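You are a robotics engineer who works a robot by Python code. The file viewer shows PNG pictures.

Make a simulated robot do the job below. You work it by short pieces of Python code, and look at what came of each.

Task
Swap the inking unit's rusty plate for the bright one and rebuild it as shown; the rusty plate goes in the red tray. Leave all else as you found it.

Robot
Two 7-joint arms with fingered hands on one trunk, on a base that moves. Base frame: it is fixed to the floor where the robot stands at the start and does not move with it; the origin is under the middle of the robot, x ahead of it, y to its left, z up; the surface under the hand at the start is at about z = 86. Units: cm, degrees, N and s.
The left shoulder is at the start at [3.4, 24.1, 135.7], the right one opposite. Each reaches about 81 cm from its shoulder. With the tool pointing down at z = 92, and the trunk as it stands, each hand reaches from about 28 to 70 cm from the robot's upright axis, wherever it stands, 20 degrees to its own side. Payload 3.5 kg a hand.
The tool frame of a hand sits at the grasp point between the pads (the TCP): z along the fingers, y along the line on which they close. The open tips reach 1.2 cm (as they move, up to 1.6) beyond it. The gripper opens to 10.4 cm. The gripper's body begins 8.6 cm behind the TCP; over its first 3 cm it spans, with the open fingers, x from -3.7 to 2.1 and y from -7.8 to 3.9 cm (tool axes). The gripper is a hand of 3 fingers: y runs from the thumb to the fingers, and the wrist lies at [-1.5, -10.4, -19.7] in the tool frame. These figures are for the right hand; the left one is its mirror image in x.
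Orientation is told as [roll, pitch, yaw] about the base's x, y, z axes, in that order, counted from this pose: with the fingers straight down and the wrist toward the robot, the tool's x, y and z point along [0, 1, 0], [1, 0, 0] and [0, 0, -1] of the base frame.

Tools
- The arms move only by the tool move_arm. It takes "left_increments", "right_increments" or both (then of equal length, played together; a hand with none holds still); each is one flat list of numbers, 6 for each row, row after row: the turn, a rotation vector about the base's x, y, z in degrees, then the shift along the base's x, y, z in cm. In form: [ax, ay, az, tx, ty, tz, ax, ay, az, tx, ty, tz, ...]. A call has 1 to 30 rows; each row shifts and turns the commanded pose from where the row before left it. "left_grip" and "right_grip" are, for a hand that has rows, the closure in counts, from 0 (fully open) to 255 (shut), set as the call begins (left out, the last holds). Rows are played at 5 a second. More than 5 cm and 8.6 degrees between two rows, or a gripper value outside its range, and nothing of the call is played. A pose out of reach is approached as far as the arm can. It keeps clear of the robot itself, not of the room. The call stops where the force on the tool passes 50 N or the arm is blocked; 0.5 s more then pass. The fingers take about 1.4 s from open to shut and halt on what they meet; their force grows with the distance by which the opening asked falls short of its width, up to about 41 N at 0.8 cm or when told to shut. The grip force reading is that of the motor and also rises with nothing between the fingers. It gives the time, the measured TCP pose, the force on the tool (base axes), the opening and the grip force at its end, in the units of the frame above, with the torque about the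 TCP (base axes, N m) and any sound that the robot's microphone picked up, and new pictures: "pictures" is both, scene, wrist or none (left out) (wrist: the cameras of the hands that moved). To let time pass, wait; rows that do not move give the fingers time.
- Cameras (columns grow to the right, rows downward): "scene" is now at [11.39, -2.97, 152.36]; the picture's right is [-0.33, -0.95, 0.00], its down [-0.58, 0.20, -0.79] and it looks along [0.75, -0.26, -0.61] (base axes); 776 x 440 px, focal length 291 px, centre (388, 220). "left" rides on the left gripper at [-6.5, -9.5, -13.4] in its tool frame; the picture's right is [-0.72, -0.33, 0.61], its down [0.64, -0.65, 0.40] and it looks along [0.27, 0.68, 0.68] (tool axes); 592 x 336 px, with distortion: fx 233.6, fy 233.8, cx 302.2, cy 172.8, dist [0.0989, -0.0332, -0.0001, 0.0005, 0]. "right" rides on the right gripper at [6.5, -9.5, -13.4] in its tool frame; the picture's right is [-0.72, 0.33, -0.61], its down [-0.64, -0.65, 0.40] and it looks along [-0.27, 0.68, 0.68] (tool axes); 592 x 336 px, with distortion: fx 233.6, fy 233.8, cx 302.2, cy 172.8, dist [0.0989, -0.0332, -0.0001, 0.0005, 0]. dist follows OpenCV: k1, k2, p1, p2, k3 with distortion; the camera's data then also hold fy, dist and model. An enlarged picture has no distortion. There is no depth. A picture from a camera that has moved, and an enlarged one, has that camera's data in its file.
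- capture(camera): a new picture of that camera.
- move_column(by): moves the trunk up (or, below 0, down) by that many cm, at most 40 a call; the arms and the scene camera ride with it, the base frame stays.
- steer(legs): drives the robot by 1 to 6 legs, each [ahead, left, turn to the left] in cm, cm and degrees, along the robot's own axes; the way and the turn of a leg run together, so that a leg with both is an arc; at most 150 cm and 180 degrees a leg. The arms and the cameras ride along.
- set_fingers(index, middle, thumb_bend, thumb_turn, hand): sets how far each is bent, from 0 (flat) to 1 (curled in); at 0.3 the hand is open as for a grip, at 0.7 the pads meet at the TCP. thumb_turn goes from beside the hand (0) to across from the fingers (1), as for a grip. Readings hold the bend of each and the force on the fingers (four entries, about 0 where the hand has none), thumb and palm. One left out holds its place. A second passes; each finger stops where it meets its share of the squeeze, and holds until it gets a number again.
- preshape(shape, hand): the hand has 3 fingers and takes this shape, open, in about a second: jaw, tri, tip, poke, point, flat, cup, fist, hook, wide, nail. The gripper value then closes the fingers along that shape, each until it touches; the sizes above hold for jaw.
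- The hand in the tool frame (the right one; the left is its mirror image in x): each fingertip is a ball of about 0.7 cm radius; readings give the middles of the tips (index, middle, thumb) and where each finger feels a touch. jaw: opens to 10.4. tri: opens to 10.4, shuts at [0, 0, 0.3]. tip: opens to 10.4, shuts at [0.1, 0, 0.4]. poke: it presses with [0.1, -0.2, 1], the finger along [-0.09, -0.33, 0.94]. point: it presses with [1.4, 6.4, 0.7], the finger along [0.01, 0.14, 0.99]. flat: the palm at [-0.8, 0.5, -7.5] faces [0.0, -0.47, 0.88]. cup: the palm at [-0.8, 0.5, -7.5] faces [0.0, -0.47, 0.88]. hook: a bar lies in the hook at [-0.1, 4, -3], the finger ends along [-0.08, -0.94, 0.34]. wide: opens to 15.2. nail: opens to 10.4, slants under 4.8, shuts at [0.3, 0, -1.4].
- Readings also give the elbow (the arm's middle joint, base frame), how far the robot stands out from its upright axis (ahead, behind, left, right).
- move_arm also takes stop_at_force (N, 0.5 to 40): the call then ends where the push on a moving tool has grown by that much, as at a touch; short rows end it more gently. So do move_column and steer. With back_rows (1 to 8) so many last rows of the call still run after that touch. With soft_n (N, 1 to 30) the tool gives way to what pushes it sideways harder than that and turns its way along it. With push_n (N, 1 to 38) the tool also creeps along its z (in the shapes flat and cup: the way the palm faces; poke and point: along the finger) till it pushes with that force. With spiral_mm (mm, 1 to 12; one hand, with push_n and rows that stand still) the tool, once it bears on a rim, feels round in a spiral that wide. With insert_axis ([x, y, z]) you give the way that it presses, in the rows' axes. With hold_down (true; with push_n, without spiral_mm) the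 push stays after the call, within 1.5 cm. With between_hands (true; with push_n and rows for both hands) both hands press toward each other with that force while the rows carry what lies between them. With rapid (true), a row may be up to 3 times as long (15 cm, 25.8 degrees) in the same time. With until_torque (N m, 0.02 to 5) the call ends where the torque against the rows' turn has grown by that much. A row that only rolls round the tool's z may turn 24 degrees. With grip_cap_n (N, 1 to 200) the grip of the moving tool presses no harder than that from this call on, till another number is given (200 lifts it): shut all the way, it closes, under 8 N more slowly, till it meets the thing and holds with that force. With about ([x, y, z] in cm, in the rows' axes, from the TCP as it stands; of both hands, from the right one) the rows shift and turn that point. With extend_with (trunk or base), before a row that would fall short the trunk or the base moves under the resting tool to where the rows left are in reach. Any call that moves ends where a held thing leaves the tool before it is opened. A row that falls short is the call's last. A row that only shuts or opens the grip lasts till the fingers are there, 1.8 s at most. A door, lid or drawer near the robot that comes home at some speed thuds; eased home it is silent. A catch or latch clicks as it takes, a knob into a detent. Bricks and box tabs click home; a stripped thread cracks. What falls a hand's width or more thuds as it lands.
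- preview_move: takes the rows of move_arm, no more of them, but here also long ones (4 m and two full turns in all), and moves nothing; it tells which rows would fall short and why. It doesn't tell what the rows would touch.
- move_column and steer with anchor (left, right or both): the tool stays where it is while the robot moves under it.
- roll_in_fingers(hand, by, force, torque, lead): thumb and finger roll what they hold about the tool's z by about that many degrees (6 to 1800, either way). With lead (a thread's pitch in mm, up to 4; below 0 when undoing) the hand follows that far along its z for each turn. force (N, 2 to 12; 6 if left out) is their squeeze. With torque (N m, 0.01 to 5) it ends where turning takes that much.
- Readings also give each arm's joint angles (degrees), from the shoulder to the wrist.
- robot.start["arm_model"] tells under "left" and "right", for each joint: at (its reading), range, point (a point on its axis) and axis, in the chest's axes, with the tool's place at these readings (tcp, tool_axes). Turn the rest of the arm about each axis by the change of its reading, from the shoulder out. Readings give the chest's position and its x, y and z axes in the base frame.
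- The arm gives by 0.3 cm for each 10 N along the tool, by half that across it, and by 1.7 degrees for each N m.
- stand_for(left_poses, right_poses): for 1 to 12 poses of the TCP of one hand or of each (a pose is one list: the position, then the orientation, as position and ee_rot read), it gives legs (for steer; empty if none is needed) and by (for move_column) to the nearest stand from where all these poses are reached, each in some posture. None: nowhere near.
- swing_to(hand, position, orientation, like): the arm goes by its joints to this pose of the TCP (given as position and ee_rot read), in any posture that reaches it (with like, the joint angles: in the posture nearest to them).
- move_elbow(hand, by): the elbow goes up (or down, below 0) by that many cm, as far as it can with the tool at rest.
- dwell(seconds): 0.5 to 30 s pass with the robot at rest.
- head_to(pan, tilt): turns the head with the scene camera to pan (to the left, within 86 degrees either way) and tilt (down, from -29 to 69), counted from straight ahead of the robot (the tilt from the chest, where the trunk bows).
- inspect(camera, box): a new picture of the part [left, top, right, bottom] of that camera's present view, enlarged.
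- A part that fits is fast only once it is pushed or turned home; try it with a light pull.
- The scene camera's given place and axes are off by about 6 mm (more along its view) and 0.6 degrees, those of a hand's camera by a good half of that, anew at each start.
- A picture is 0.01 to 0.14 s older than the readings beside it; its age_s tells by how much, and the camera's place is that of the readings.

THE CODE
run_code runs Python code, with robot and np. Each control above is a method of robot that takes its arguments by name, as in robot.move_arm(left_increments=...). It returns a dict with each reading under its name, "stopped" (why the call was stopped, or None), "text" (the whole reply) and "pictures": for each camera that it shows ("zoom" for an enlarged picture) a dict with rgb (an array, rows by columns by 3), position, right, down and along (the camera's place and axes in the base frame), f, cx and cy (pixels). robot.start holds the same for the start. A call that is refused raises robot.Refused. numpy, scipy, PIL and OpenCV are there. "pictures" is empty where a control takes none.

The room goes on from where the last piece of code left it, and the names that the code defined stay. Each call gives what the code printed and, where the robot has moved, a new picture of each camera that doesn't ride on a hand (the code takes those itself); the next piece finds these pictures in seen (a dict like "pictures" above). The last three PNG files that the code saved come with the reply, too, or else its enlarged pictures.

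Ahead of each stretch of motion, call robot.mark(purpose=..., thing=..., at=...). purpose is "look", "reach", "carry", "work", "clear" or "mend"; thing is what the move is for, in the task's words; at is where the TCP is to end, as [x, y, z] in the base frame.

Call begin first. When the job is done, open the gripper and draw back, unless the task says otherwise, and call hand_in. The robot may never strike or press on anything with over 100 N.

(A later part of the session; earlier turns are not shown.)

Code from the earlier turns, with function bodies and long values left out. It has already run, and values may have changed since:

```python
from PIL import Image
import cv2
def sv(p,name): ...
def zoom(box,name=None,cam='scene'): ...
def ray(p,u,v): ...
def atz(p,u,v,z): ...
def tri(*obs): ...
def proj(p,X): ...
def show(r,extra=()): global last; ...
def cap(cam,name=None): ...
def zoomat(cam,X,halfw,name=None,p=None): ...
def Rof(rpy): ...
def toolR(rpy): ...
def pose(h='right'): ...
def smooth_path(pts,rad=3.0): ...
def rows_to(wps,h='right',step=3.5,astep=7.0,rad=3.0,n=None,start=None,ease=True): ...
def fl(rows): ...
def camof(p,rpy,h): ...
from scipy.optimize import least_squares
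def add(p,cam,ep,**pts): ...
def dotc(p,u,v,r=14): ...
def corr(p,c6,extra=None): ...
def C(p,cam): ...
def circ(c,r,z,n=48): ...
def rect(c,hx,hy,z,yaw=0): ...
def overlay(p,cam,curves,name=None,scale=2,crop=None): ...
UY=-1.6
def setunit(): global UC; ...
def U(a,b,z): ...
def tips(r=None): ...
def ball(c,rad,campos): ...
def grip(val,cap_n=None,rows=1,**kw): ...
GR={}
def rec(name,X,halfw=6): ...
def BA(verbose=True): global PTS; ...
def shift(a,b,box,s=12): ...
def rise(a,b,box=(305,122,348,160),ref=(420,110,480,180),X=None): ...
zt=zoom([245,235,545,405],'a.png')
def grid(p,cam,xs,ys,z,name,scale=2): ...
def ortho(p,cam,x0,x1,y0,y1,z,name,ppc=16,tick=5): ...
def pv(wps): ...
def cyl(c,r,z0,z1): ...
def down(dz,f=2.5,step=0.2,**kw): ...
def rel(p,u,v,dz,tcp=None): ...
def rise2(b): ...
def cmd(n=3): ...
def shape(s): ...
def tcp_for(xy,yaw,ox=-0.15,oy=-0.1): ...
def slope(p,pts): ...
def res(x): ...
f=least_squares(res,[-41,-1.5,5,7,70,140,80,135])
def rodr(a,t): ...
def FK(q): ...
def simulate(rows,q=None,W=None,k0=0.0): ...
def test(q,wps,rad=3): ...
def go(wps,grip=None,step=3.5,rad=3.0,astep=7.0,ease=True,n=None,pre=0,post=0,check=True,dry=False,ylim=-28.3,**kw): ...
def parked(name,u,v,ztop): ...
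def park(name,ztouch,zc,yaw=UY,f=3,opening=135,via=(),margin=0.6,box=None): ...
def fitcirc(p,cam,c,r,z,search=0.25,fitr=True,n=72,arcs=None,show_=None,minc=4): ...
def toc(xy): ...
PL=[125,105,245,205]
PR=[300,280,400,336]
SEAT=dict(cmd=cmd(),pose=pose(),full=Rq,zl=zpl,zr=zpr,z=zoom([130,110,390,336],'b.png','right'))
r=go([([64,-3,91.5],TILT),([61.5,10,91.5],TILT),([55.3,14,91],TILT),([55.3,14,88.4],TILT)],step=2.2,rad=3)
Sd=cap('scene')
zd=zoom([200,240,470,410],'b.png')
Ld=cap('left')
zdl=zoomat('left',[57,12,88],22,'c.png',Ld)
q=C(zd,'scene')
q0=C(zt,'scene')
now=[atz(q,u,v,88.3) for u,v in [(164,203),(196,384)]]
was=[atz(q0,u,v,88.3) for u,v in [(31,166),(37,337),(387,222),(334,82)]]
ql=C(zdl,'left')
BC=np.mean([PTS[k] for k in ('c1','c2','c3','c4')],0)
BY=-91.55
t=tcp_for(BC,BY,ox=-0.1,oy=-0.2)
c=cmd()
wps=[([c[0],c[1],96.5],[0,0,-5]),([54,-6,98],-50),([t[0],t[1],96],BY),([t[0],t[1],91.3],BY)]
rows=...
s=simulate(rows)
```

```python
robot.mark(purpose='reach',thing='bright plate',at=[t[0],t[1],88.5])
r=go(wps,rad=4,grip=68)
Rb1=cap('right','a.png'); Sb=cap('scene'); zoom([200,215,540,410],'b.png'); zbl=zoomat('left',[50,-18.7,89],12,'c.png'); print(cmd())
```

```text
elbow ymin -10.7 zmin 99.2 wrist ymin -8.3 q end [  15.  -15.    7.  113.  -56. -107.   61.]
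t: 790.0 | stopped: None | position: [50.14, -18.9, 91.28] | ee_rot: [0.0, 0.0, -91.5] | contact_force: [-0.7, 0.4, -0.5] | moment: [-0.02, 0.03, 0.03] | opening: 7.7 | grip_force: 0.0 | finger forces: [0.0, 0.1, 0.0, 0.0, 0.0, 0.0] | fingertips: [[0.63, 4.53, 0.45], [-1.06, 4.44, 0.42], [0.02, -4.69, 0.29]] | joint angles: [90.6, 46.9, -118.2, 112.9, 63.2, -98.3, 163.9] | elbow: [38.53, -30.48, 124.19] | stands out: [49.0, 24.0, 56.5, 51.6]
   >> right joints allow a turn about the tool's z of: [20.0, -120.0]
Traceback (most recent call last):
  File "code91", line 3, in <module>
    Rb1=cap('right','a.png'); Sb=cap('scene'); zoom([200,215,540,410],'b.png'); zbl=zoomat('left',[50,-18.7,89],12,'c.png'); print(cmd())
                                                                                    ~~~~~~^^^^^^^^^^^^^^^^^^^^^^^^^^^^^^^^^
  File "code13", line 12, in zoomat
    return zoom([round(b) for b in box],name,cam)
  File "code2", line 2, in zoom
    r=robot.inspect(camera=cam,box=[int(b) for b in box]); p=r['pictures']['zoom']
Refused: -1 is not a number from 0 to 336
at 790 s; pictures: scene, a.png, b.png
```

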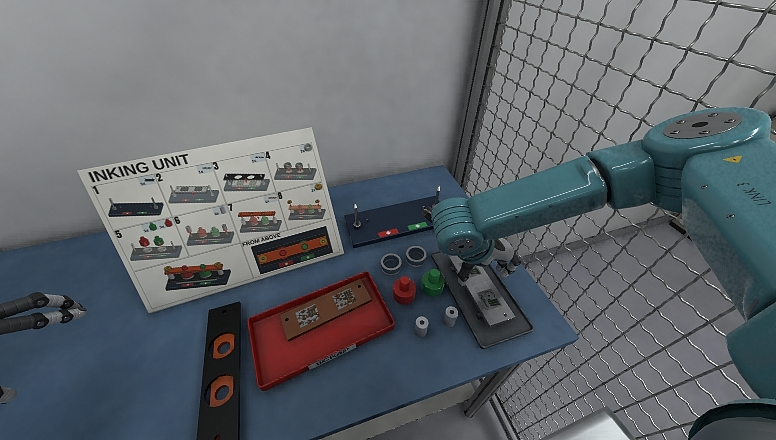

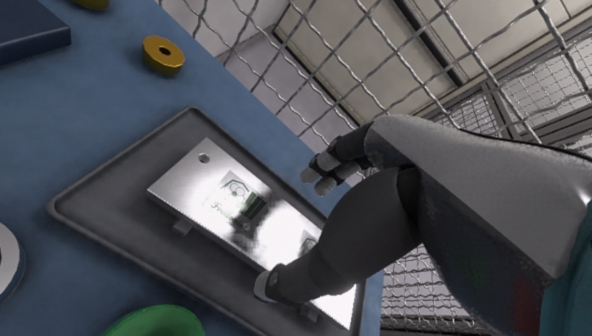

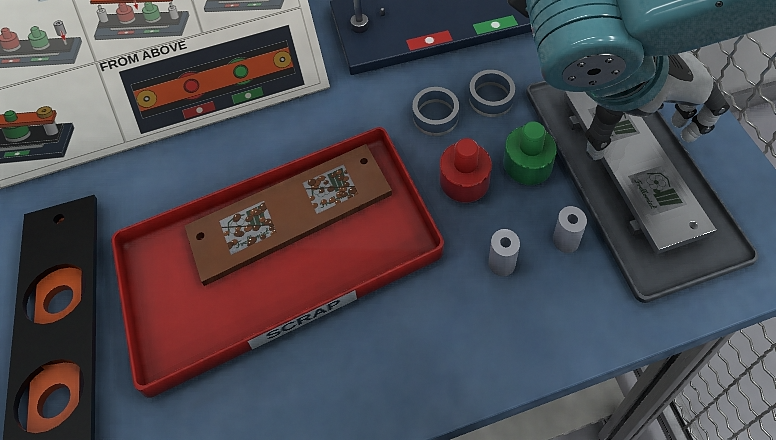

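```python
c=cmd(); print(c)
rows=rows_to([([t[0],t[1],88.4],BY),([t[0],t[1],90.8],BY),([58,-18.5,90.8],-80),([63.5,-17,90.8],-30),([67,-10,90.8],UY),([75.3,-9.4,90.8],UY)],start=(c,pose()[1]),step=2.5,astep=8.5,ease=False,rad=1)
s=simulate(rows); print(s.round(1))
zf=zoom([150,0,430,160],'a.png','right')
```

```text
[ 49.99 -18.9   91.35]
[[  87.7   45.4 -119.2  110.1   61.2  -95.8  164.6   38.4  -29.9  123.1   48.8   -8.4  108.5]
 [  90.1   46.  -118.4  110.9   62.6  -97.2  162.6   38.4  -30.1  124.1   49.5   -8.4  110.3]
 [  90.7   44.2 -118.4  106.9   61.5  -95.1  157.    39.1  -29.4  124.3   51.2   -8.4  110.3]
 [  91.1   42.3 -118.4  102.5   60.6  -92.8  151.6   39.7  -28.6  124.4   53.    -8.4  110.3]
 [  91.4   40.5 -118.5   98.2   59.6  -90.2  146.1   40.3  -27.9  124.5   54.6   -8.4  110.3]
 [  92.3   41.1 -119.8   99.1   55.9  -86.6  140.2   40.1  -28.1  124.8   54.3   -8.8  110.3]
 [  93.2   41.9 -121.2  100.1   52.3  -82.6  134.5   39.9  -28.5  125.1   53.9   -9.3  110.3]
 [  94.    42.9 -122.5  100.9   48.8  -78.1  128.6   39.6  -28.9  125.5   53.6  -10.   110.3]
 [  94.8   43.9 -123.7  101.2   45.8  -73.   122.6   39.2  -29.4  125.7   53.5  -10.9  110.3]
 [  95.6   45.  -124.8  101.    43.2  -67.4  116.3   38.9  -29.8  126.    53.6  -11.9  110.3]
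 [  96.3   45.6 -125.8  100.3   41.2  -61.4  110.    38.6  -30.1  126.2   53.8  -12.8  110.3]
 [  96.6   44.5 -126.3   98.9   40.4  -56.   104.3   39.   -29.7  126.3   54.3  -12.6  110.3]
 [  96.8   42.7 -126.7   97.    40.4  -50.6   98.5   39.6  -28.9  126.4   55.1  -12.   110.3]
 [  97.1   40.5 -127.2   94.5   41.5  -44.7   92.1   40.3  -28.   126.6   56.   -11.5  110.3]
 [  97.2   37.5 -127.8   89.6   44.9  -39.6   86.2   41.2  -26.7  126.6   57.8  -11.2  110.3]
 [  96.7   33.9 -128.1   82.3   50.4  -36.4   81.7   42.2  -25.1  126.4   60.2  -11.   110.3]
 [  95.9   30.  -128.4   74.3   57.3  -33.4   75.7   43.1  -23.3  126.1   62.6  -10.8  110.3]
 [  94.4   26.  -128.4   65.2   65.9  -30.9   67.4   43.9  -21.4  125.4   65.   -10.6  110.3]]
at 790 s; pictures: scene, a.png
```

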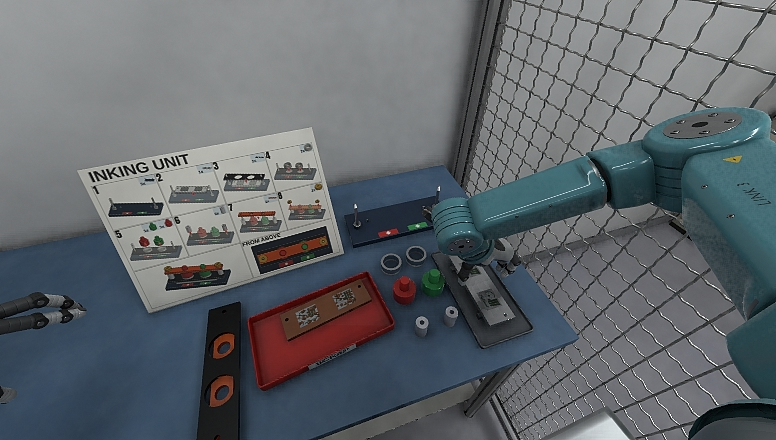

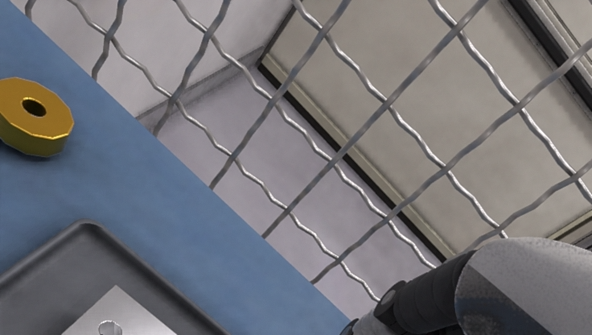

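```python
AF={(0,0):(108,36),(1,0):(174,98),(2,0):(233,157),(3,0):(288,210),(4,0):(339,260),(1,-1):(209,35),(2,-1):(274,100),(3,-1):(333,161),(4,-1):(388,217),(2,-2):(325,32),(3,-2):(387,103),(4,-2):(443,168),(5,-2):(501,228),(3,-3):(458,28),(4,-3):(521,105),(5,-3):(577,176)}
def res2(x):
    r=res(x[:8]); Y0,yaw,s,sz=x[:4]; q=C(zf,'right')
    for (i,j),(a,b) in AF.items():
        X=x[8]-i*s; r+=list((proj(q,[X,Y0+np.tan(np.radians(yaw))*(X-30),x[9]-j*sz])-[a,b])/4)
    return r
f2=least_squares(res2,[*f.x,70,88]); print(f2.x,np.sqrt(np.mean(f2.fun**2)))
zl_b=zoom(PL,None,'right'); zr_b=zoom([300,275,400,336],None,'right')
Image.fromarray(np.vstack([np.hstack([zl_b['rgb'],zr_b['rgb']]),np.hstack([GR['plate']['zl']['rgb'],GR['plate']['zr']['rgb']])])).save('a.png')
zsb=zoomat('scene',[50,-18.7,89],12,'b.png')
```

```text
[-38.07  -2.21   4.82   4.77  64.79 146.15  79.17 131.85  69.5   84.13] 0.3043673447382858
at 790 s; pictures: a.png, b.png
```

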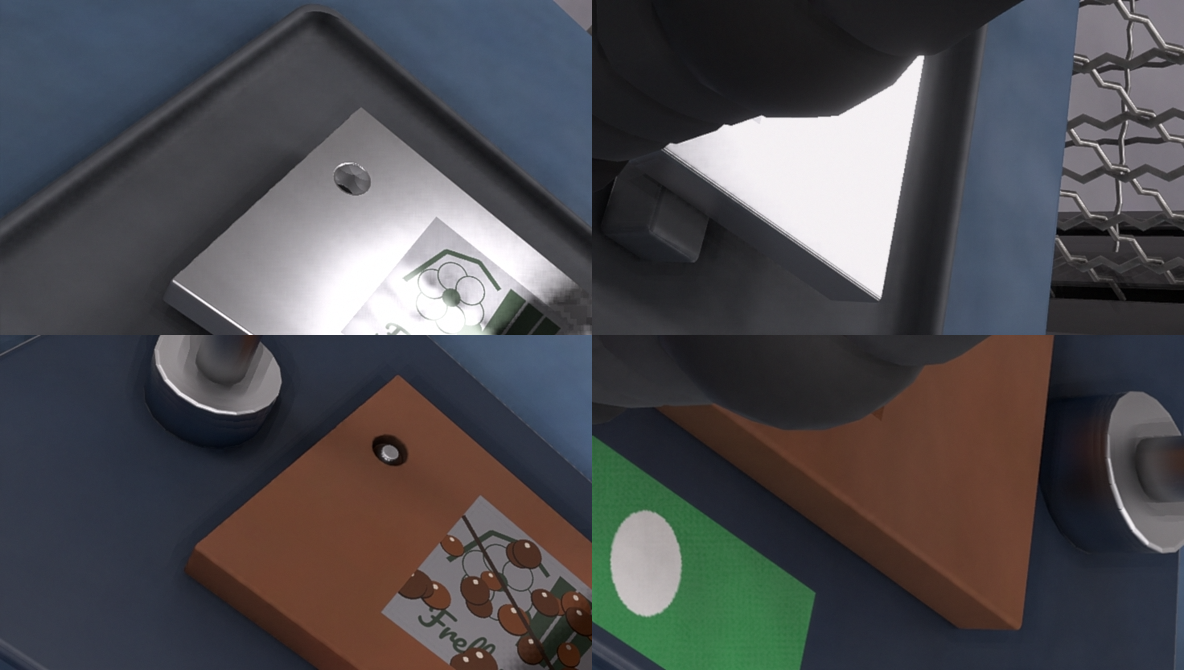

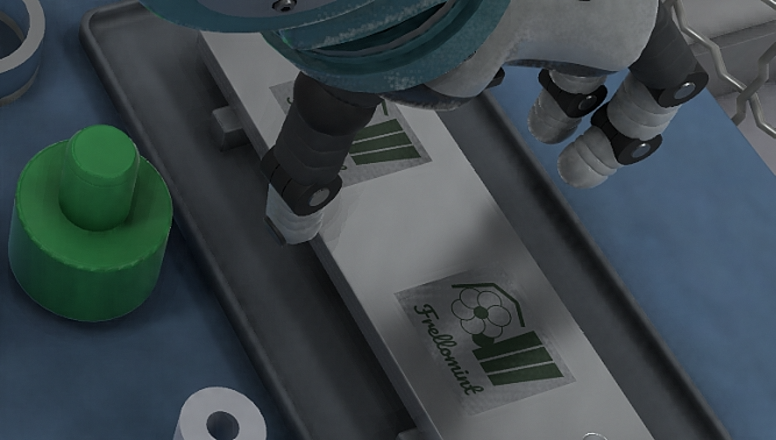

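```python
def platepts(W,T,hx,lx,ly):
    return dict(BL=[W/2,9,0],FL=[-W/2,9,0],FLb=[-W/2,9,-T],hole=[hx,8,0],lab=[lx,ly,0],lab2=[-lx,ly,0],FR=[-W/2,-9,0],FRb=[-W/2,-9,-T],holeR=[hx,-8,0],BR=[W/2,-9,0])
ob_b=[(zl_b,'BL',361,107),(zl_b,'FL',172,282),(zl_b,'FLb',165,297),(zl_b,'hole',352,179),(zl_b,'lab',436,217),(zr_b,'FR',291,297),(zr_b,'FRb',241,299)]
G=GR['plate']
ob_r=[(G['zl'],'BL',398,41),(G['zl'],'FL',196,211),(G['zl'],'FLb',186,234),(G['zl'],'hole',390,115),(G['zl'],'lab',480,161),(G['zl'],'lab2',381,278),(G['zr'],'FR',430,290),(G['zr'],'FRb',366,294)]
def pres(ob,ps,dims):
    M=platepts(*dims); Rm=Rof([ps[4] if len(ps)>4 else 0,ps[5] if len(ps)>5 else 0,ps[3]]); return np.concatenate([proj(C(p,'right'),Rm.apply(M[n])+ps[:3])-[u,v] for p,n,u,v in ob])
fp=least_squares(lambda x:np.r_[pres(ob_b,x[:4],x[8:]),pres(ob_r,x[4:8],x[8:])],[49.9,-18.7,88.8,-91.5,75.2,-9.5,89,-1.6,5.9,1,1.2,1.7,6])
print(fp.x,fp.fun.round(1)); DIMS=fp.x[8:]
print('bright rel TCP',fp.x[:3]-pose()[0],'tool',toolR(pose()[1]).T@(fp.x[:3]-pose()[0]),'yaw rel',fp.x[3]-pose()[1][2])
print('rusty rel TCP',fp.x[4:7]-G['pose'][0],'tool',toolR(G['pose'][1]).T@(fp.x[4:7]-G['pose'][0]),'yaw rel',fp.x[7]-G['pose'][1][2],G['cmd'],G['pose'])
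```

```text
[ 49.87 -18.64  88.75 -91.48  75.09  -9.56  88.95  -2.06   5.7    0.98   1.19   1.79   6.11] [-0.7  0.1  0.8 -1.8 -1.2  1.4  0.7  0.7  0.5 -0.2 -0.5  2.1  0.5 -2.2 -0.3 -0.4  0.7 -0.6 -1.2  0.8  0.8  0.8  0.1 -0.1  0.1 -0.4 -1.   2.8  0.9
 -2.9]
bright rel TCP [-0.27  0.26 -2.53] tool [-0.28 -0.25  2.53] yaw rel 0.017664570022176918
rusty rel TCP [-0.19 -0.11 -0.14] tool [-0.12 -0.18  0.14] yaw rel -0.4553518467469133 [75.29 -9.41 88.87] (array([75.28, -9.45, 89.09]), array([-0.1, -0.8, -1.6]))
at 790 s; pictures: none, as the robot has not moved
```

```python
c=cmd()
r=go([([c[0]-0.18,c[1]+0.05,c[2]-2.80],BY)],step=1.0,stop_at_force=4,ylim=-31)
assert not r['stopped']
r=grip(255,28,rows=10); print(r['right_touch'],r['right_mean force'])
B0=dict(cmd=cmd(),pose=pose(),zl=zoom(PL,None,'right'),zr=zoom(PR,None,'right'))
zoomat('scene',[50,-18.7,89],8,'b.png')
Image.fromarray(np.vstack([np.hstack([B0['zl']['rgb'],B0['zr']['rgb']]),np.hstack([G['zl']['rgb'],G['zr']['rgb']])])).save('a.png')
```

```text
t: 791.4 | stopped: None | position: [49.87, -18.95, 88.58] | ee_rot: [0.0, -0.1, -91.5] | contact_force: [0.5, 0.8, -1.1] | moment: [0.03, -0.01, 0.01] | opening: 7.7 | grip_force: 0.1 | finger forces: [0.0, 0.0, 0.0, 0.0, 0.1, 0.0] | fingertips: [[0.63, 4.53, 0.45], [-1.06, 4.44, 0.42], [0.02, -4.69, 0.29]] | joint angles: [86.8, 45.4, -118.8, 110.0, 60.7, -96.0, 164.8] | elbow: [38.19, -29.9, 122.92] | stands out: [49.0, 24.0, 56.5, 51.1]
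   >> right joints allow a turn about the tool's z of: [20.0, -120.0]
t: 794.6 | stopped: None | position: [49.87, -18.91, 88.59] | ee_rot: [0.0, 0.0, -91.4] | contact_force: [0.9, 1.1, 0.1] | moment: [-0.02, -0.01, 0.04] | opening: 4.6 | grip_force: 27.9 | finger forces: [17.6, 9.7, 0.0, 0.1, 28.1, 0.0] | fingertips: [[0.54, 3.02, 0.4], [-1.06, 3.15, 0.41], [-0.03, -3.51, 0.28]] | joint angles: [86.8, 45.5, -118.9, 110.1, 60.6, -95.9, 164.8] | elbow: [38.19, -29.9, 122.92] | stands out: [49.0, 24.0, 56.6, 51.1]
   >> right joints allow a turn about the tool's z of: [20.0, -120.0]
[[0.62, 2.69, 0.45], [-1.04, 2.69, 0.4], [-0.02, -3.1, 0.28]] [0.18, 0.19, -0.15]
at 795 s; pictures: scene, b.png, a.png
```

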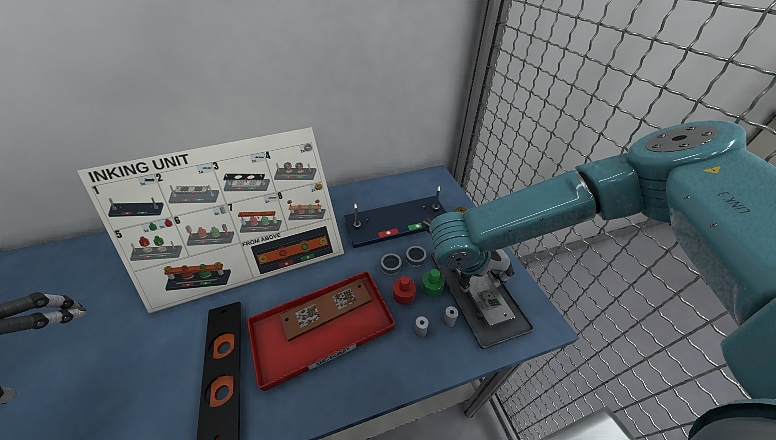

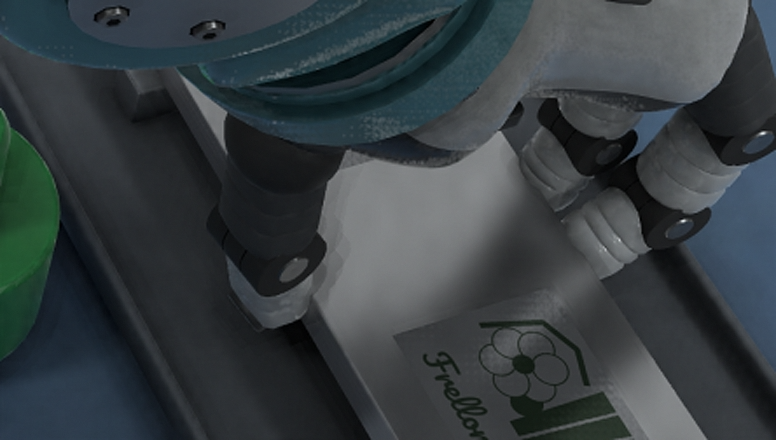

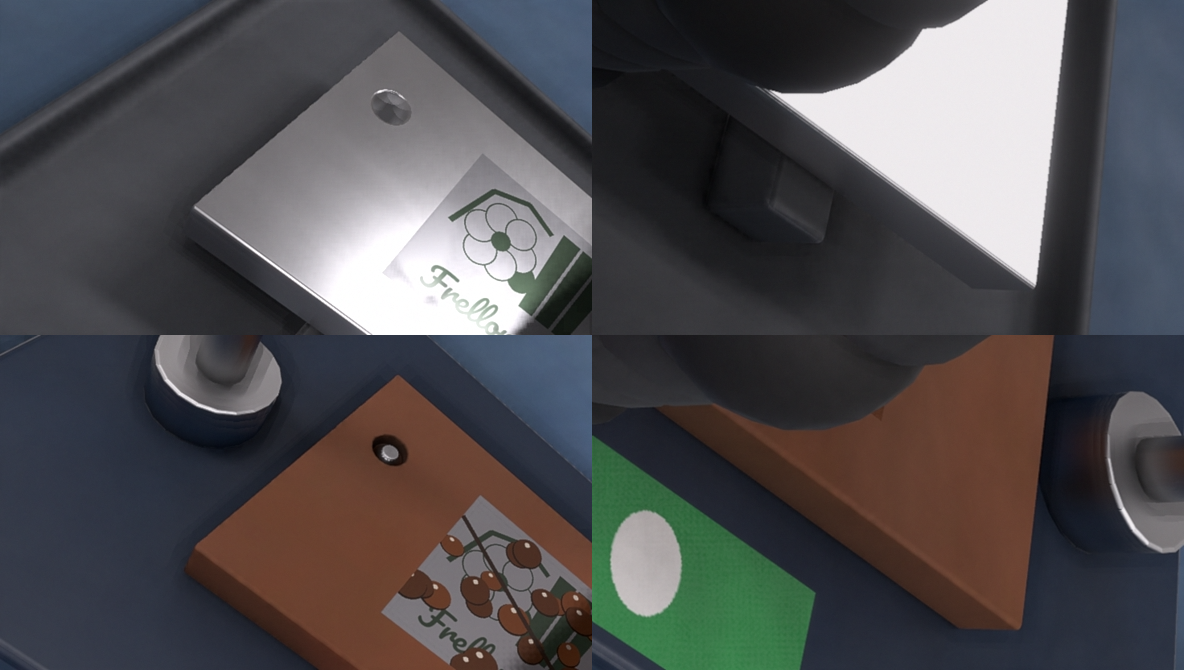

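```python
def fitplate(ob,tcp,rpy,tilt=True):
    T=toolR(rpy); x0=np.r_[tcp+T@[-0.1,-0.2,-0.2],rpy[2],0,0]
    f=least_squares(lambda x:np.r_[pres(ob,x,DIMS),x[4:]/(1.0 if tilt else 0.01)],x0)
    print('plate',f.x,'tool',T.T@(f.x[:3]-tcp),'yaw rel %.2f'%(f.x[3]-rpy[2]),'rms %.2f'%np.sqrt(np.mean(f.fun**2))); return f.x
ob0=[(B0['zl'],'BL',399,32),(B0['zl'],'FL',194,207),(B0['zl'],'FLb',185,231),(B0['zl'],'hole',391,107),(B0['zl'],'lab',483,153),(B0['zl'],'lab2',382,274),(B0['zr'],'FR',444,287),(B0['zr'],'FRb',383,290)]
fitplate(ob0,*B0['pose'],tilt=False); fitplate(ob_r,*G['pose'],tilt=False)
# unit frame: origin between the dots at base-top height, y from green to red
def dot_in(p,guess,rad):
    return dotc(p,guess[0],guess[1],rad)
def unitfix(obs,cam='right',rollpitch=True):
    """obs: [(pic,u,v) red,(pic,u,v) green] -> origin(xyz) and yaw of the unit frame in this picture's coordinates"""
    def f(x):
        Rm=Rof([0,0,x[3]]); return np.concatenate([proj(C(p,cam),x[:3]+Rm.apply([0,s*4.0,0]))-[u,v] for (p,u,v),s in zip(obs,(1,-1))])
    return least_squares(f,[70.85,-9.4,88,-1.6]).x
def toU(X,fx): return Rof([0,0,fx[3]]).inv().apply(np.array(X)-fx[:3])
def fromU(X,fx): return Rof([0,0,fx[3]]).apply(X)+fx[:3]
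zs_=SEAT['z']; fx=unitfix([(zs_,*dotc(zs_,200,217,22)),(zs_,*dotc(zs_,340,310,22))]); print('seat fix',fx)
for nm,p,uv,h in (('holeL',SEAT['zl'],(293,169),1.0),('pinL',SEAT['zl'],(295,175),0.9),('holeR',SEAT['zr'],(274,177),1.0),('pinR',SEAT['zr'],(270,173),0.9)):
    print(nm,toU(atz(C(p,'right'),*uv,fx[2]+h),fx))
for nm,uv in dict(BL=(215,32),FL=(127,107),FR=(431,325)).items(): print(nm,toU(atz(C(zs_,'right'),*uv,fx[2]+1.0),fx))
gf=G['full']; fx2=unitfix([(gf,*dotc(gf,208,247,14)),(G['zr'],*dotc(G['zr'],54,228,60))]); print('grasp fix',fx2)
x=fitplate(ob_r,*G['pose'],tilt=False); M=platepts(*DIMS)
print('rusty holes',[toU(Rof([0,0,x[3]]).apply(M[k])+x[:3],fx2) for k in ('hole','holeR')])
```

```text
plate [ 49.96 -18.61  88.91 -91.57   0.    -0.  ] tool [ 0.08 -0.3  -0.32] yaw rel -0.17 rms 1.26
plate [75.09 -9.56 88.95 -2.06 -0.    0.  ] tool [-0.12 -0.18  0.14] yaw rel -0.46 rms 1.12
seat fix [70.74 -9.34 88.03 -1.98]
holeL [5.54 8.03 1.  ]
pinL [5.59 8.01 0.9 ]
holeR [ 5.55 -7.93  1.  ]
pinR [ 5.63 -7.97  0.9 ]
BL [7.21 8.94 1.  ]
FL [1.55 9.   1.  ]
FR [ 1.54 -8.96  1.  ]
grasp fix [70.71 -9.42 87.99 -2.  ]
plate [75.09 -9.56 88.95 -2.06 -0.    0.  ] tool [-0.12 -0.18  0.14] yaw rel -0.46 rms 1.12
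rusty holes [array([5.58, 8.01, 0.96]), array([ 5.56, -7.99,  0.96])]
at 795 s; pictures: none, as the robot has not moved
```

```python
robot.mark(purpose='carry',thing='bright plate',at=[75.4,-9.64,89.0])
r=robot.move_arm(right_increments=[0,0,0,0,0,0.3]*4); show(r)
B1=dict(cmd=cmd(),pose=pose(),zl=zoom(PL,None,'right'),zr=zoom(PR,None,'right'))
print(shift(B0['zl'],B1['zl'],(440,185,545,290),25),shift(B0['zr'],B1['zr'],(400,240,465,300),25))
Image.fromarray(np.hstack([B1['zl']['rgb'],B1['zr']['rgb']])).save('a.png')
c=cmd(); HY=-1.85
wps=[([c[0]+1,c[1],91.2],BY),([61,-18.5,91.2],-85),([64,-17.5,91.2],-55),([66.3,-15.5,91.2],-25),([68.5,-10.2,91.2],HY),([72,-9.6,91.0],HY),([75.4,-9.64,90.6],HY)]
go(wps,step=2.6,astep=6.5,rad=2,dry=True,ylim=-31)
rows=rows_to(wps,start=(c,pose()[1]),step=2.6,astep=6.5,rad=2); print(len(rows)); print(simulate(rows)[:,[5,6,7,8,9]].round(1).T)
```

```text
t: 795.9 | stopped: None | position: [49.82, -18.8, 89.69] | ee_rot: [0.0, 0.0, -91.5] | contact_force: [0.0, -0.5, -8.6] | moment: [-0.04, 0.02, -0.01] | opening: 4.59 | grip_force: 28.6 | finger forces: [17.6, 9.7, 0.0, 0.0, 27.3, 0.0] | fingertips: [[0.54, 3.02, 0.4], [-1.06, 3.15, 0.41], [-0.03, -3.51, 0.28]] | joint angles: [88.1, 46.3, -118.1, 111.7, 61.6, -97.4, 164.6] | elbow: [38.5, -30.22, 123.4] | stands out: [49.1, 24.0, 56.5, 51.4]
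   >> right joints allow a turn about the tool's z of: [20.0, -120.0]
(array([-1.96,  0.89]), np.float32(0.98251766)) (array([1.04, 5.52]), np.float32(0.9741781))
elbow ymin -30.2 zmin 123.9 wrist ymin -12.0 q end [  93.   27. -125.   65.   64.  -33.   67.]
26
[[-98.1 -97.7 -96.6 -95.5 -94.3 -92.9 -90.9 -88.5 -85.8 -82.9 -79.7 -76.3 -72.5 -68.6 -64.5 -60.4 -56.3 -52.5 -48.9 -45.3 -41.5 -39.7 -37.9 -36.1
  -34.2 -32.6]
 [163.  160.6 157.6 154.6 151.4 148.  143.9 139.8 135.7 131.6 127.6 123.4 119.1 114.7 110.2 105.8 101.4  97.2  93.1  89.   84.6  82.   79.2  75.8
   71.6  66.6]
 [ 38.4  38.8  39.2  39.8  40.3  40.9  41.2  41.2  41.2  41.1  40.9  40.6  40.4  40.2  40.   39.9  39.8  40.   40.2  40.5  40.7  41.4  42.1  42.7
   43.3  43.7]
 [-30.2 -29.8 -29.2 -28.6 -27.9 -27.  -26.5 -26.5 -26.6 -26.8 -27.2 -27.5 -27.9 -28.2 -28.5 -28.6 -28.7 -28.5 -28.2 -27.8 -27.5 -26.5 -25.3 -24.1
  -23.  -21.8]
 [123.9 124.1 124.2 124.2 124.2 124.2 124.2 124.4 124.6 124.8 125.  125.2 125.4 125.6 125.7 125.9 126.  126.1 126.2 126.2 126.3 126.2 126.  125.7
  125.3 124.7]]
at 796 s; pictures: scene, a.png
```

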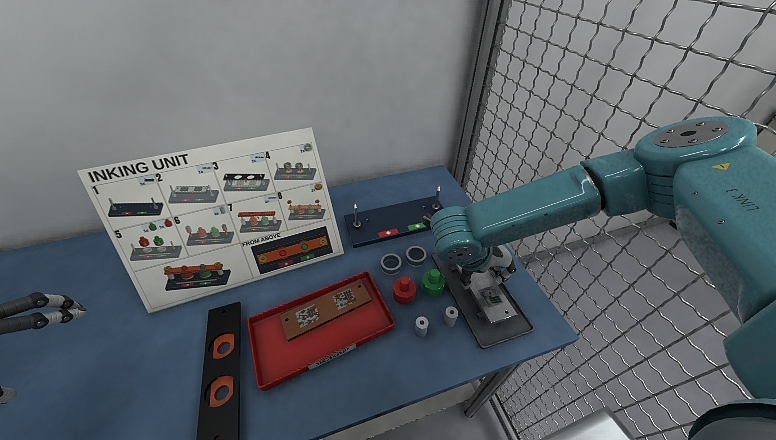

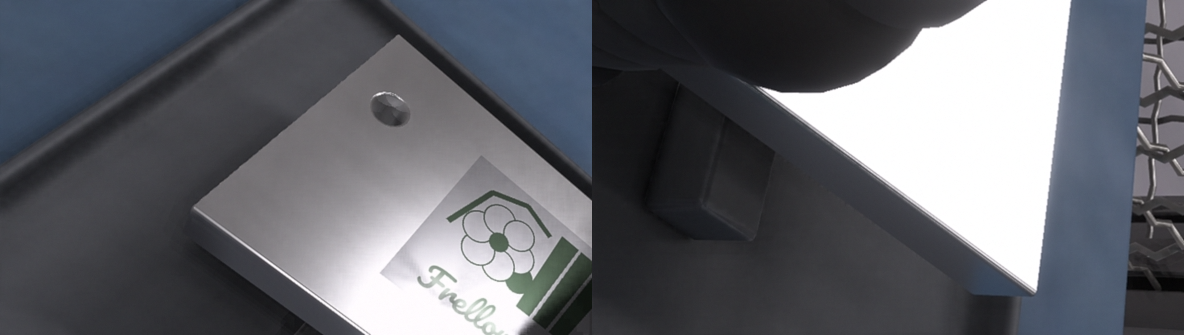

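```python
r=go(wps,step=2.6,astep=6.5,rad=2,ylim=-31)
def dotzoom(full,name):
    q=C(full,'right'); u,v=proj(q,PTS[name]); h=22
    box=[max(0,u-h*1.6),max(0,v-h),min(592,u+h*1.6),min(336,v+h)]
    z=zoom([round(b) for b in box],None,'right'); uu,vv=proj(C(z,'right'),PTS[name])
    return z,uu,vv
B2=dict(cmd=cmd(),pose=pose(),full=cap('right','b.png'),zl=zoom(PL,None,'right'),zr=zoom(PR,None,'right'))
print(shift(B0['zl'],B2['zl'],(440,185,545,290),25))
Image.fromarray(np.hstack([B2['zl']['rgb'],B2['zr']['rgb']])).save('a.png')
B2['left']=zoomat('left',U(0,0,89),12,'c.png')
```

```text
elbow ymin -30.2 zmin 123.9 wrist ymin -12.0 q end [  93.   27. -125.   65.   64.  -33.   67.]
t: 801.7 | stopped: None | position: [75.43, -9.71, 90.53] | ee_rot: [-0.1, 0.2, -1.8] | contact_force: [0.5, -0.2, -8.1] | moment: [-0.03, -0.03, 0.02] | opening: 4.49 | grip_force: 27.5 | finger forces: [17.5, 9.6, 0.1, 0.0, 27.2, 0.0] | fingertips: [[0.54, 3.02, 0.4], [-1.06, 3.15, 0.41], [-0.06, -3.56, 0.28]] | joint angles: [90.6, 28.2, -120.4, 65.1, 62.7, -34.8, 64.0] | elbow: [43.52, -22.01, 124.03] | stands out: [71.0, 24.0, 56.5, 43.8]
   >> right joints allow a turn about the tool's z of: [60.0, -10.0]
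(array([-3.88,  7.66]), np.float32(0.7009577))
at 802 s; pictures: scene, b.png, a.png, c.png
```

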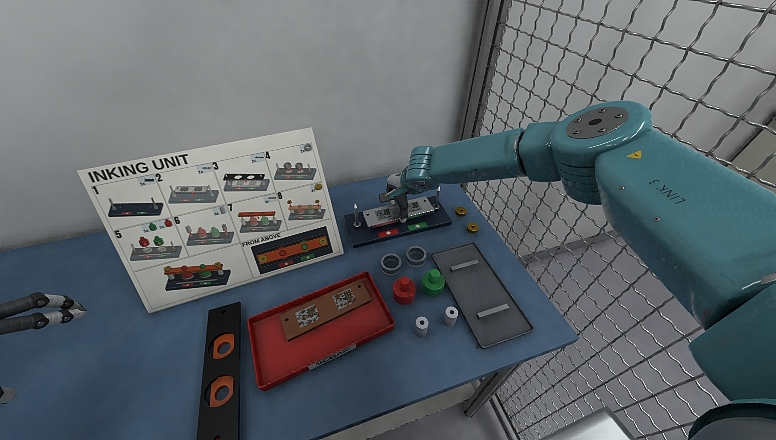

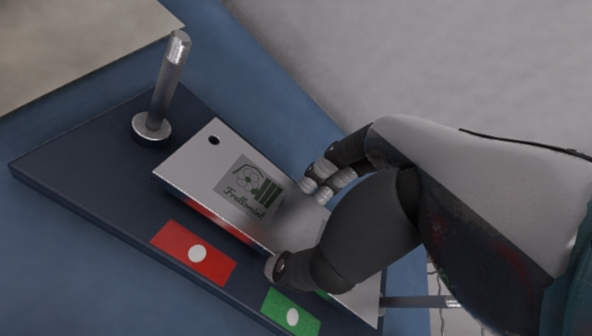

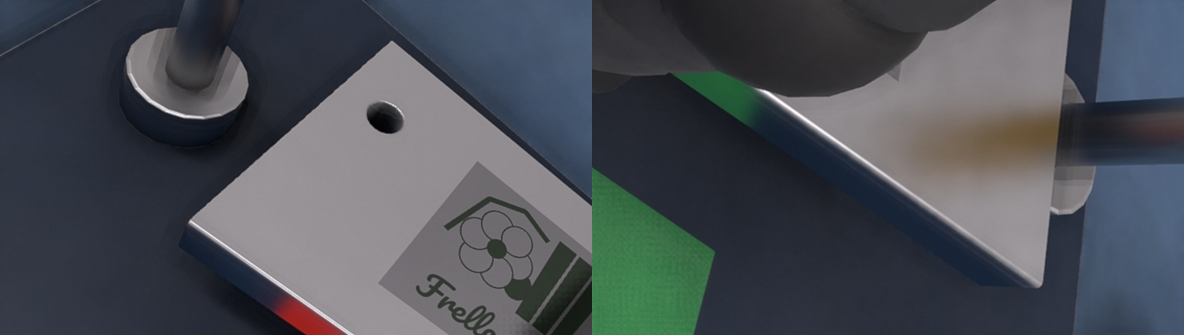

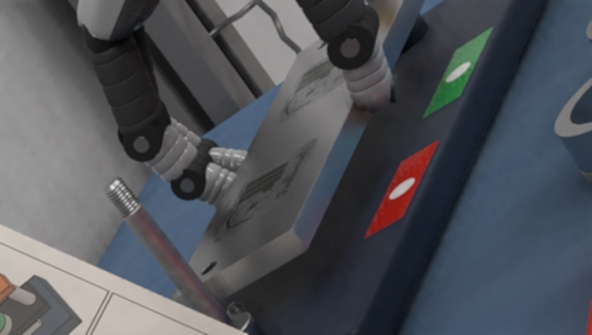

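```python
_pp=platepts
def platepts(W,T,hx,lx,ly):
    d=_pp(W,T,hx,lx,ly); d['lab3']=[-lx,-ly,0]; return d
def getfix(full=None,show_=False):
    full=full or cap('right'); obs=[];ims=[]
    for n in ('rd','gd'):
        z,u,v=dotzoom(full,n); im=z['rgb'].astype(float).min(axis=2)
        # nearest bright blob
        m=(im>0.6*np.percentile(im[max(0,int(v)-25):int(v)+25,max(0,int(u)-25):int(u)+25],80)).astype(np.uint8)
        nl,lab,stt,cen=cv2.connectedComponentsWithStats(m); k=lab[int(v),int(u)]
        assert k>0,'no dot'
        cnt=max(cv2.findContours((lab==k).astype(np.uint8),cv2.RETR_EXTERNAL,cv2.CHAIN_APPROX_NONE)[0],key=len)[:,0,:]+0.5
        q=C(z,'right'); Pw=np.array([atz(q,a,b,88.0) for a,b in cnt[::3]])[:,:2]
        ff=least_squares(lambda x:np.linalg.norm(Pw-x[:2],axis=1)-x[2],[*Pw.mean(0),0.6],loss='cauchy',f_scale=0.02)
        uv=proj(q,[*ff.x[:2],88.0]); obs.append((z,*uv)); ims.append(z['rgb'])
        if show_: print(n,ff.x,np.median(np.abs(ff.fun)))
    return unitfix(obs)
fxB=getfix(B2['full'],True); print('fix',fxB)
ob2=[(B2['zl'],'BL',392,41),(B2['zl'],'FL',189,219),(B2['zl'],'FLb',180,244),(B2['zl'],'hole',385,117),(B2['zl'],'lab',477,162),(B2['zl'],'lab2',378,284),(B2['zr'],'FR',450,286),(B2['zr'],'FRb',389,286),(B2['zr'],'lab3',308,79)]
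def holes(x,fx,zrel=-1.0):
    M=platepts(*DIMS); Rm=Rof([x[4],x[5],x[3]]); return np.array([toU(Rm.apply(np.array(M[k])+[0,0,zrel])+x[:3],fx) for k in ('hole','holeR')])
for tl in (True,False):
    x=fitplate(ob2,*B2['pose'],tilt=tl); print(holes(x,fxB)); print(pres(ob2,x,DIMS).round(1))
x=fitplate(ob_r+[(G['zr'],'lab3',285,83)],*G['pose']); print('rusty',holes(x,fx2))
cv_=[]
x=fitplate(ob2,*B2['pose']); M=platepts(*DIMS); Rm=Rof([x[4],x[5],x[3]])
cv_=[Rm.apply([M[k] for k in ('BL','FL','FR','BR','BL')])+x[:3],Rm.apply([M[k] for k in ('FL','FLb','FRb','FR')])+x[:3]]+[circ(fromU([0,s*4,0],fxB),0.6,fxB[2]) for s in (1,-1)]
overlay(B2['left'],'left',cv_,'a.png'); zsx=zoomat('scene',U(0,0,89),13); overlay(zsx,'scene',cv_,'b.png');
```

```text
rd [70.92 -5.36  0.5 ] 0.0030462750241148084
gd [ 70.65 -13.4    0.51] 0.0046865442072689945
fix [70.76 -9.34 88.1  -1.93]
plate [75.16 -9.67 90.76 -1.25 -0.92  0.28] tool [ 0.03 -0.27 -0.23] yaw rel 0.55 rms 1.12
[[ 5.5   7.82  1.53]
 [ 5.69 -8.18  1.78]]
[-0.6  0.1  0.5  0.3 -0.7 -0.3  0.6  0.9  0.2 -0.7  0.3 -1.5  1.5 -0.2  0.1 -2.1 -1.9  2.9]
plate [75.1  -9.69 90.85 -0.76 -0.01  0.  ] tool [ 0.01 -0.33 -0.32] yaw rel 1.04 rms 1.97
[[ 5.38  7.82  1.75]
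 [ 5.7  -8.18  1.75]]
[ 0.2 -3.6 -0.2  1.9 -2.2  0.8  1.7 -0.8  2.2 -1.7  2.2  0.5  0.  -0.5 -1.8 -3.3 -0.5  4.8]
plate [75.12 -9.55 88.9  -2.22 -0.29  0.12] tool [-0.1  -0.16  0.19] yaw rel -0.62 rms 1.37
rusty [[ 5.63  8.02 -0.13]
 [ 5.56 -7.98 -0.05]]
plate [75.16 -9.67 90.76 -1.25 -0.92  0.28] tool [ 0.03 -0.27 -0.23] yaw rel 0.55 rms 1.12
at 802 s; pictures: a.png, b.png
```

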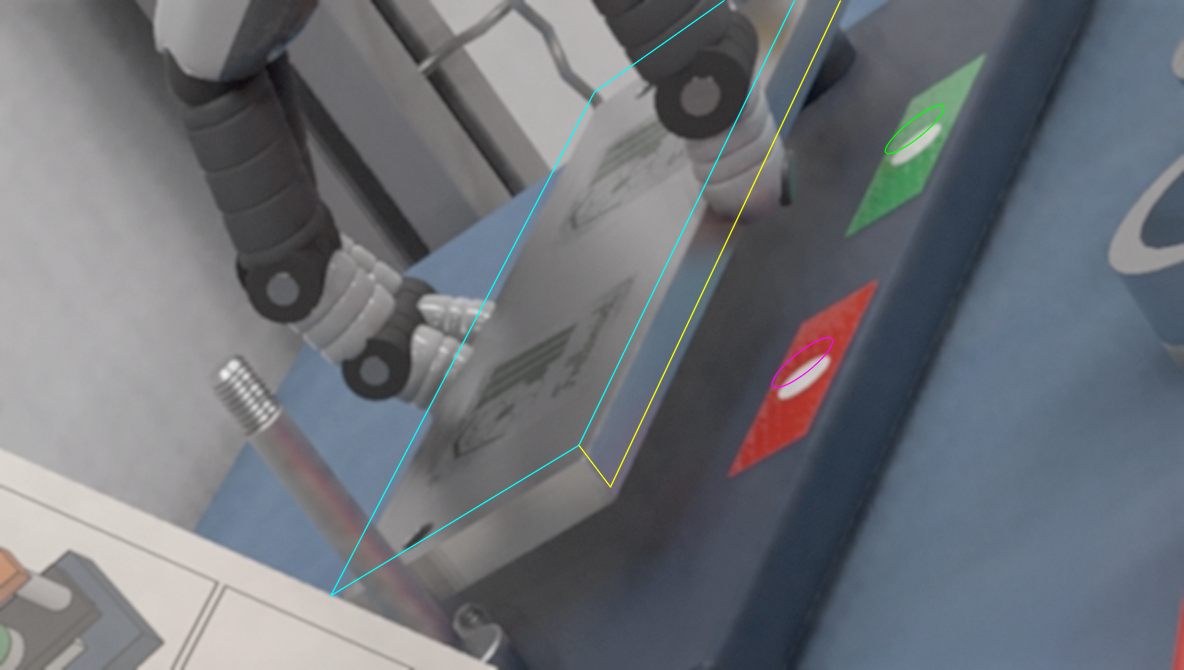

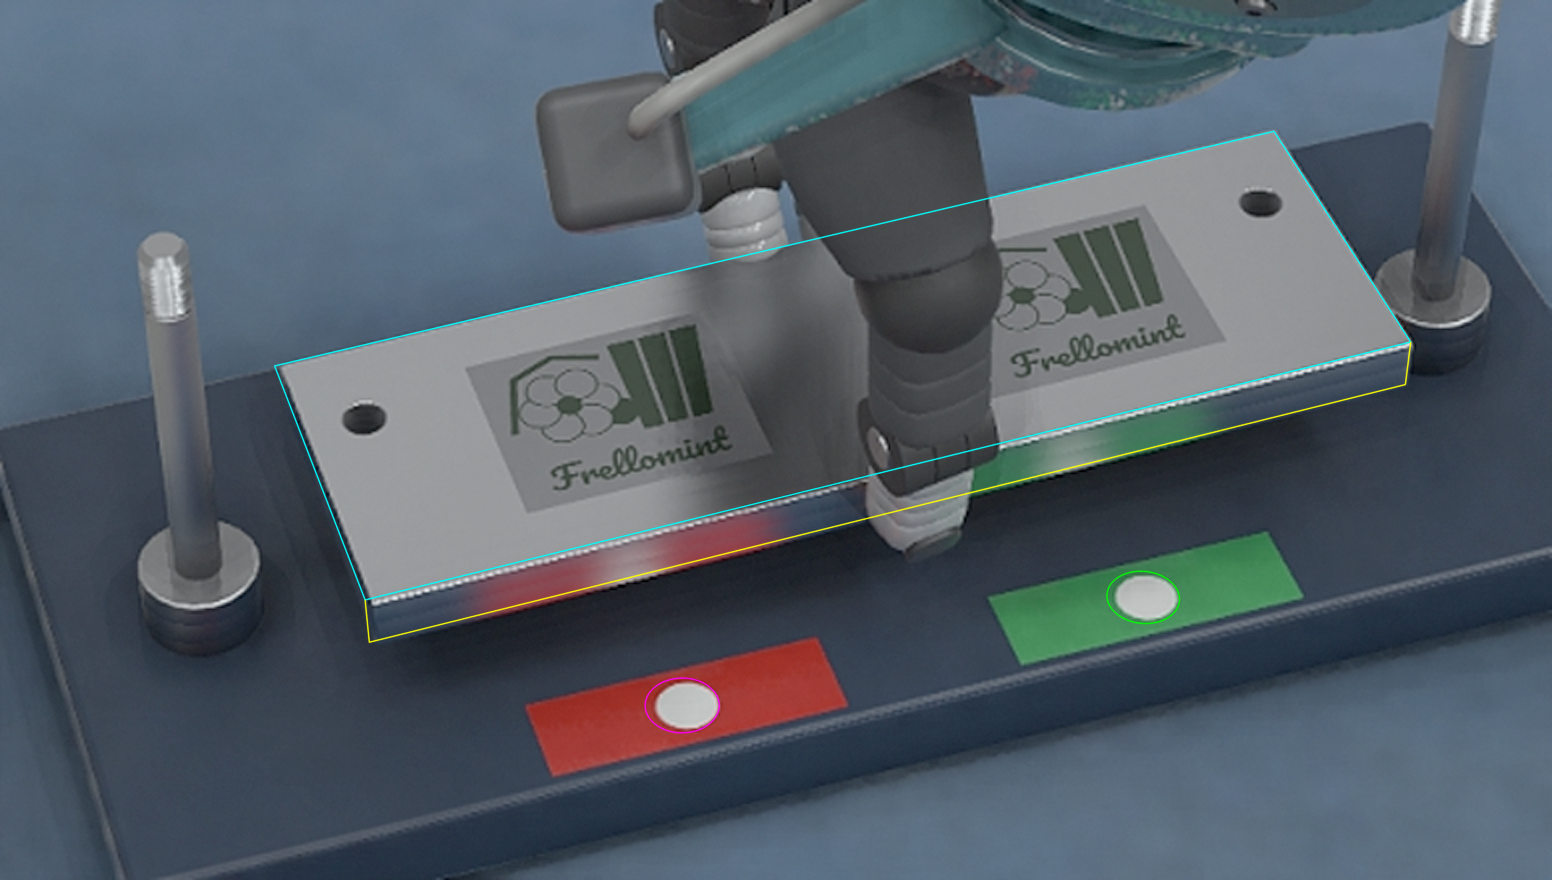

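```python
zl5=zoomat('left',U(-1.5,-2,90.5),14); im=overlay(zl5,'left',[],'a.png',scale=2.5)
zl6=zoomat('left',U(-3,-8,90),5); overlay(zl6,'left',[],'b.png',scale=2);
```

```text
at 802 s; pictures: a.png, b.png
```

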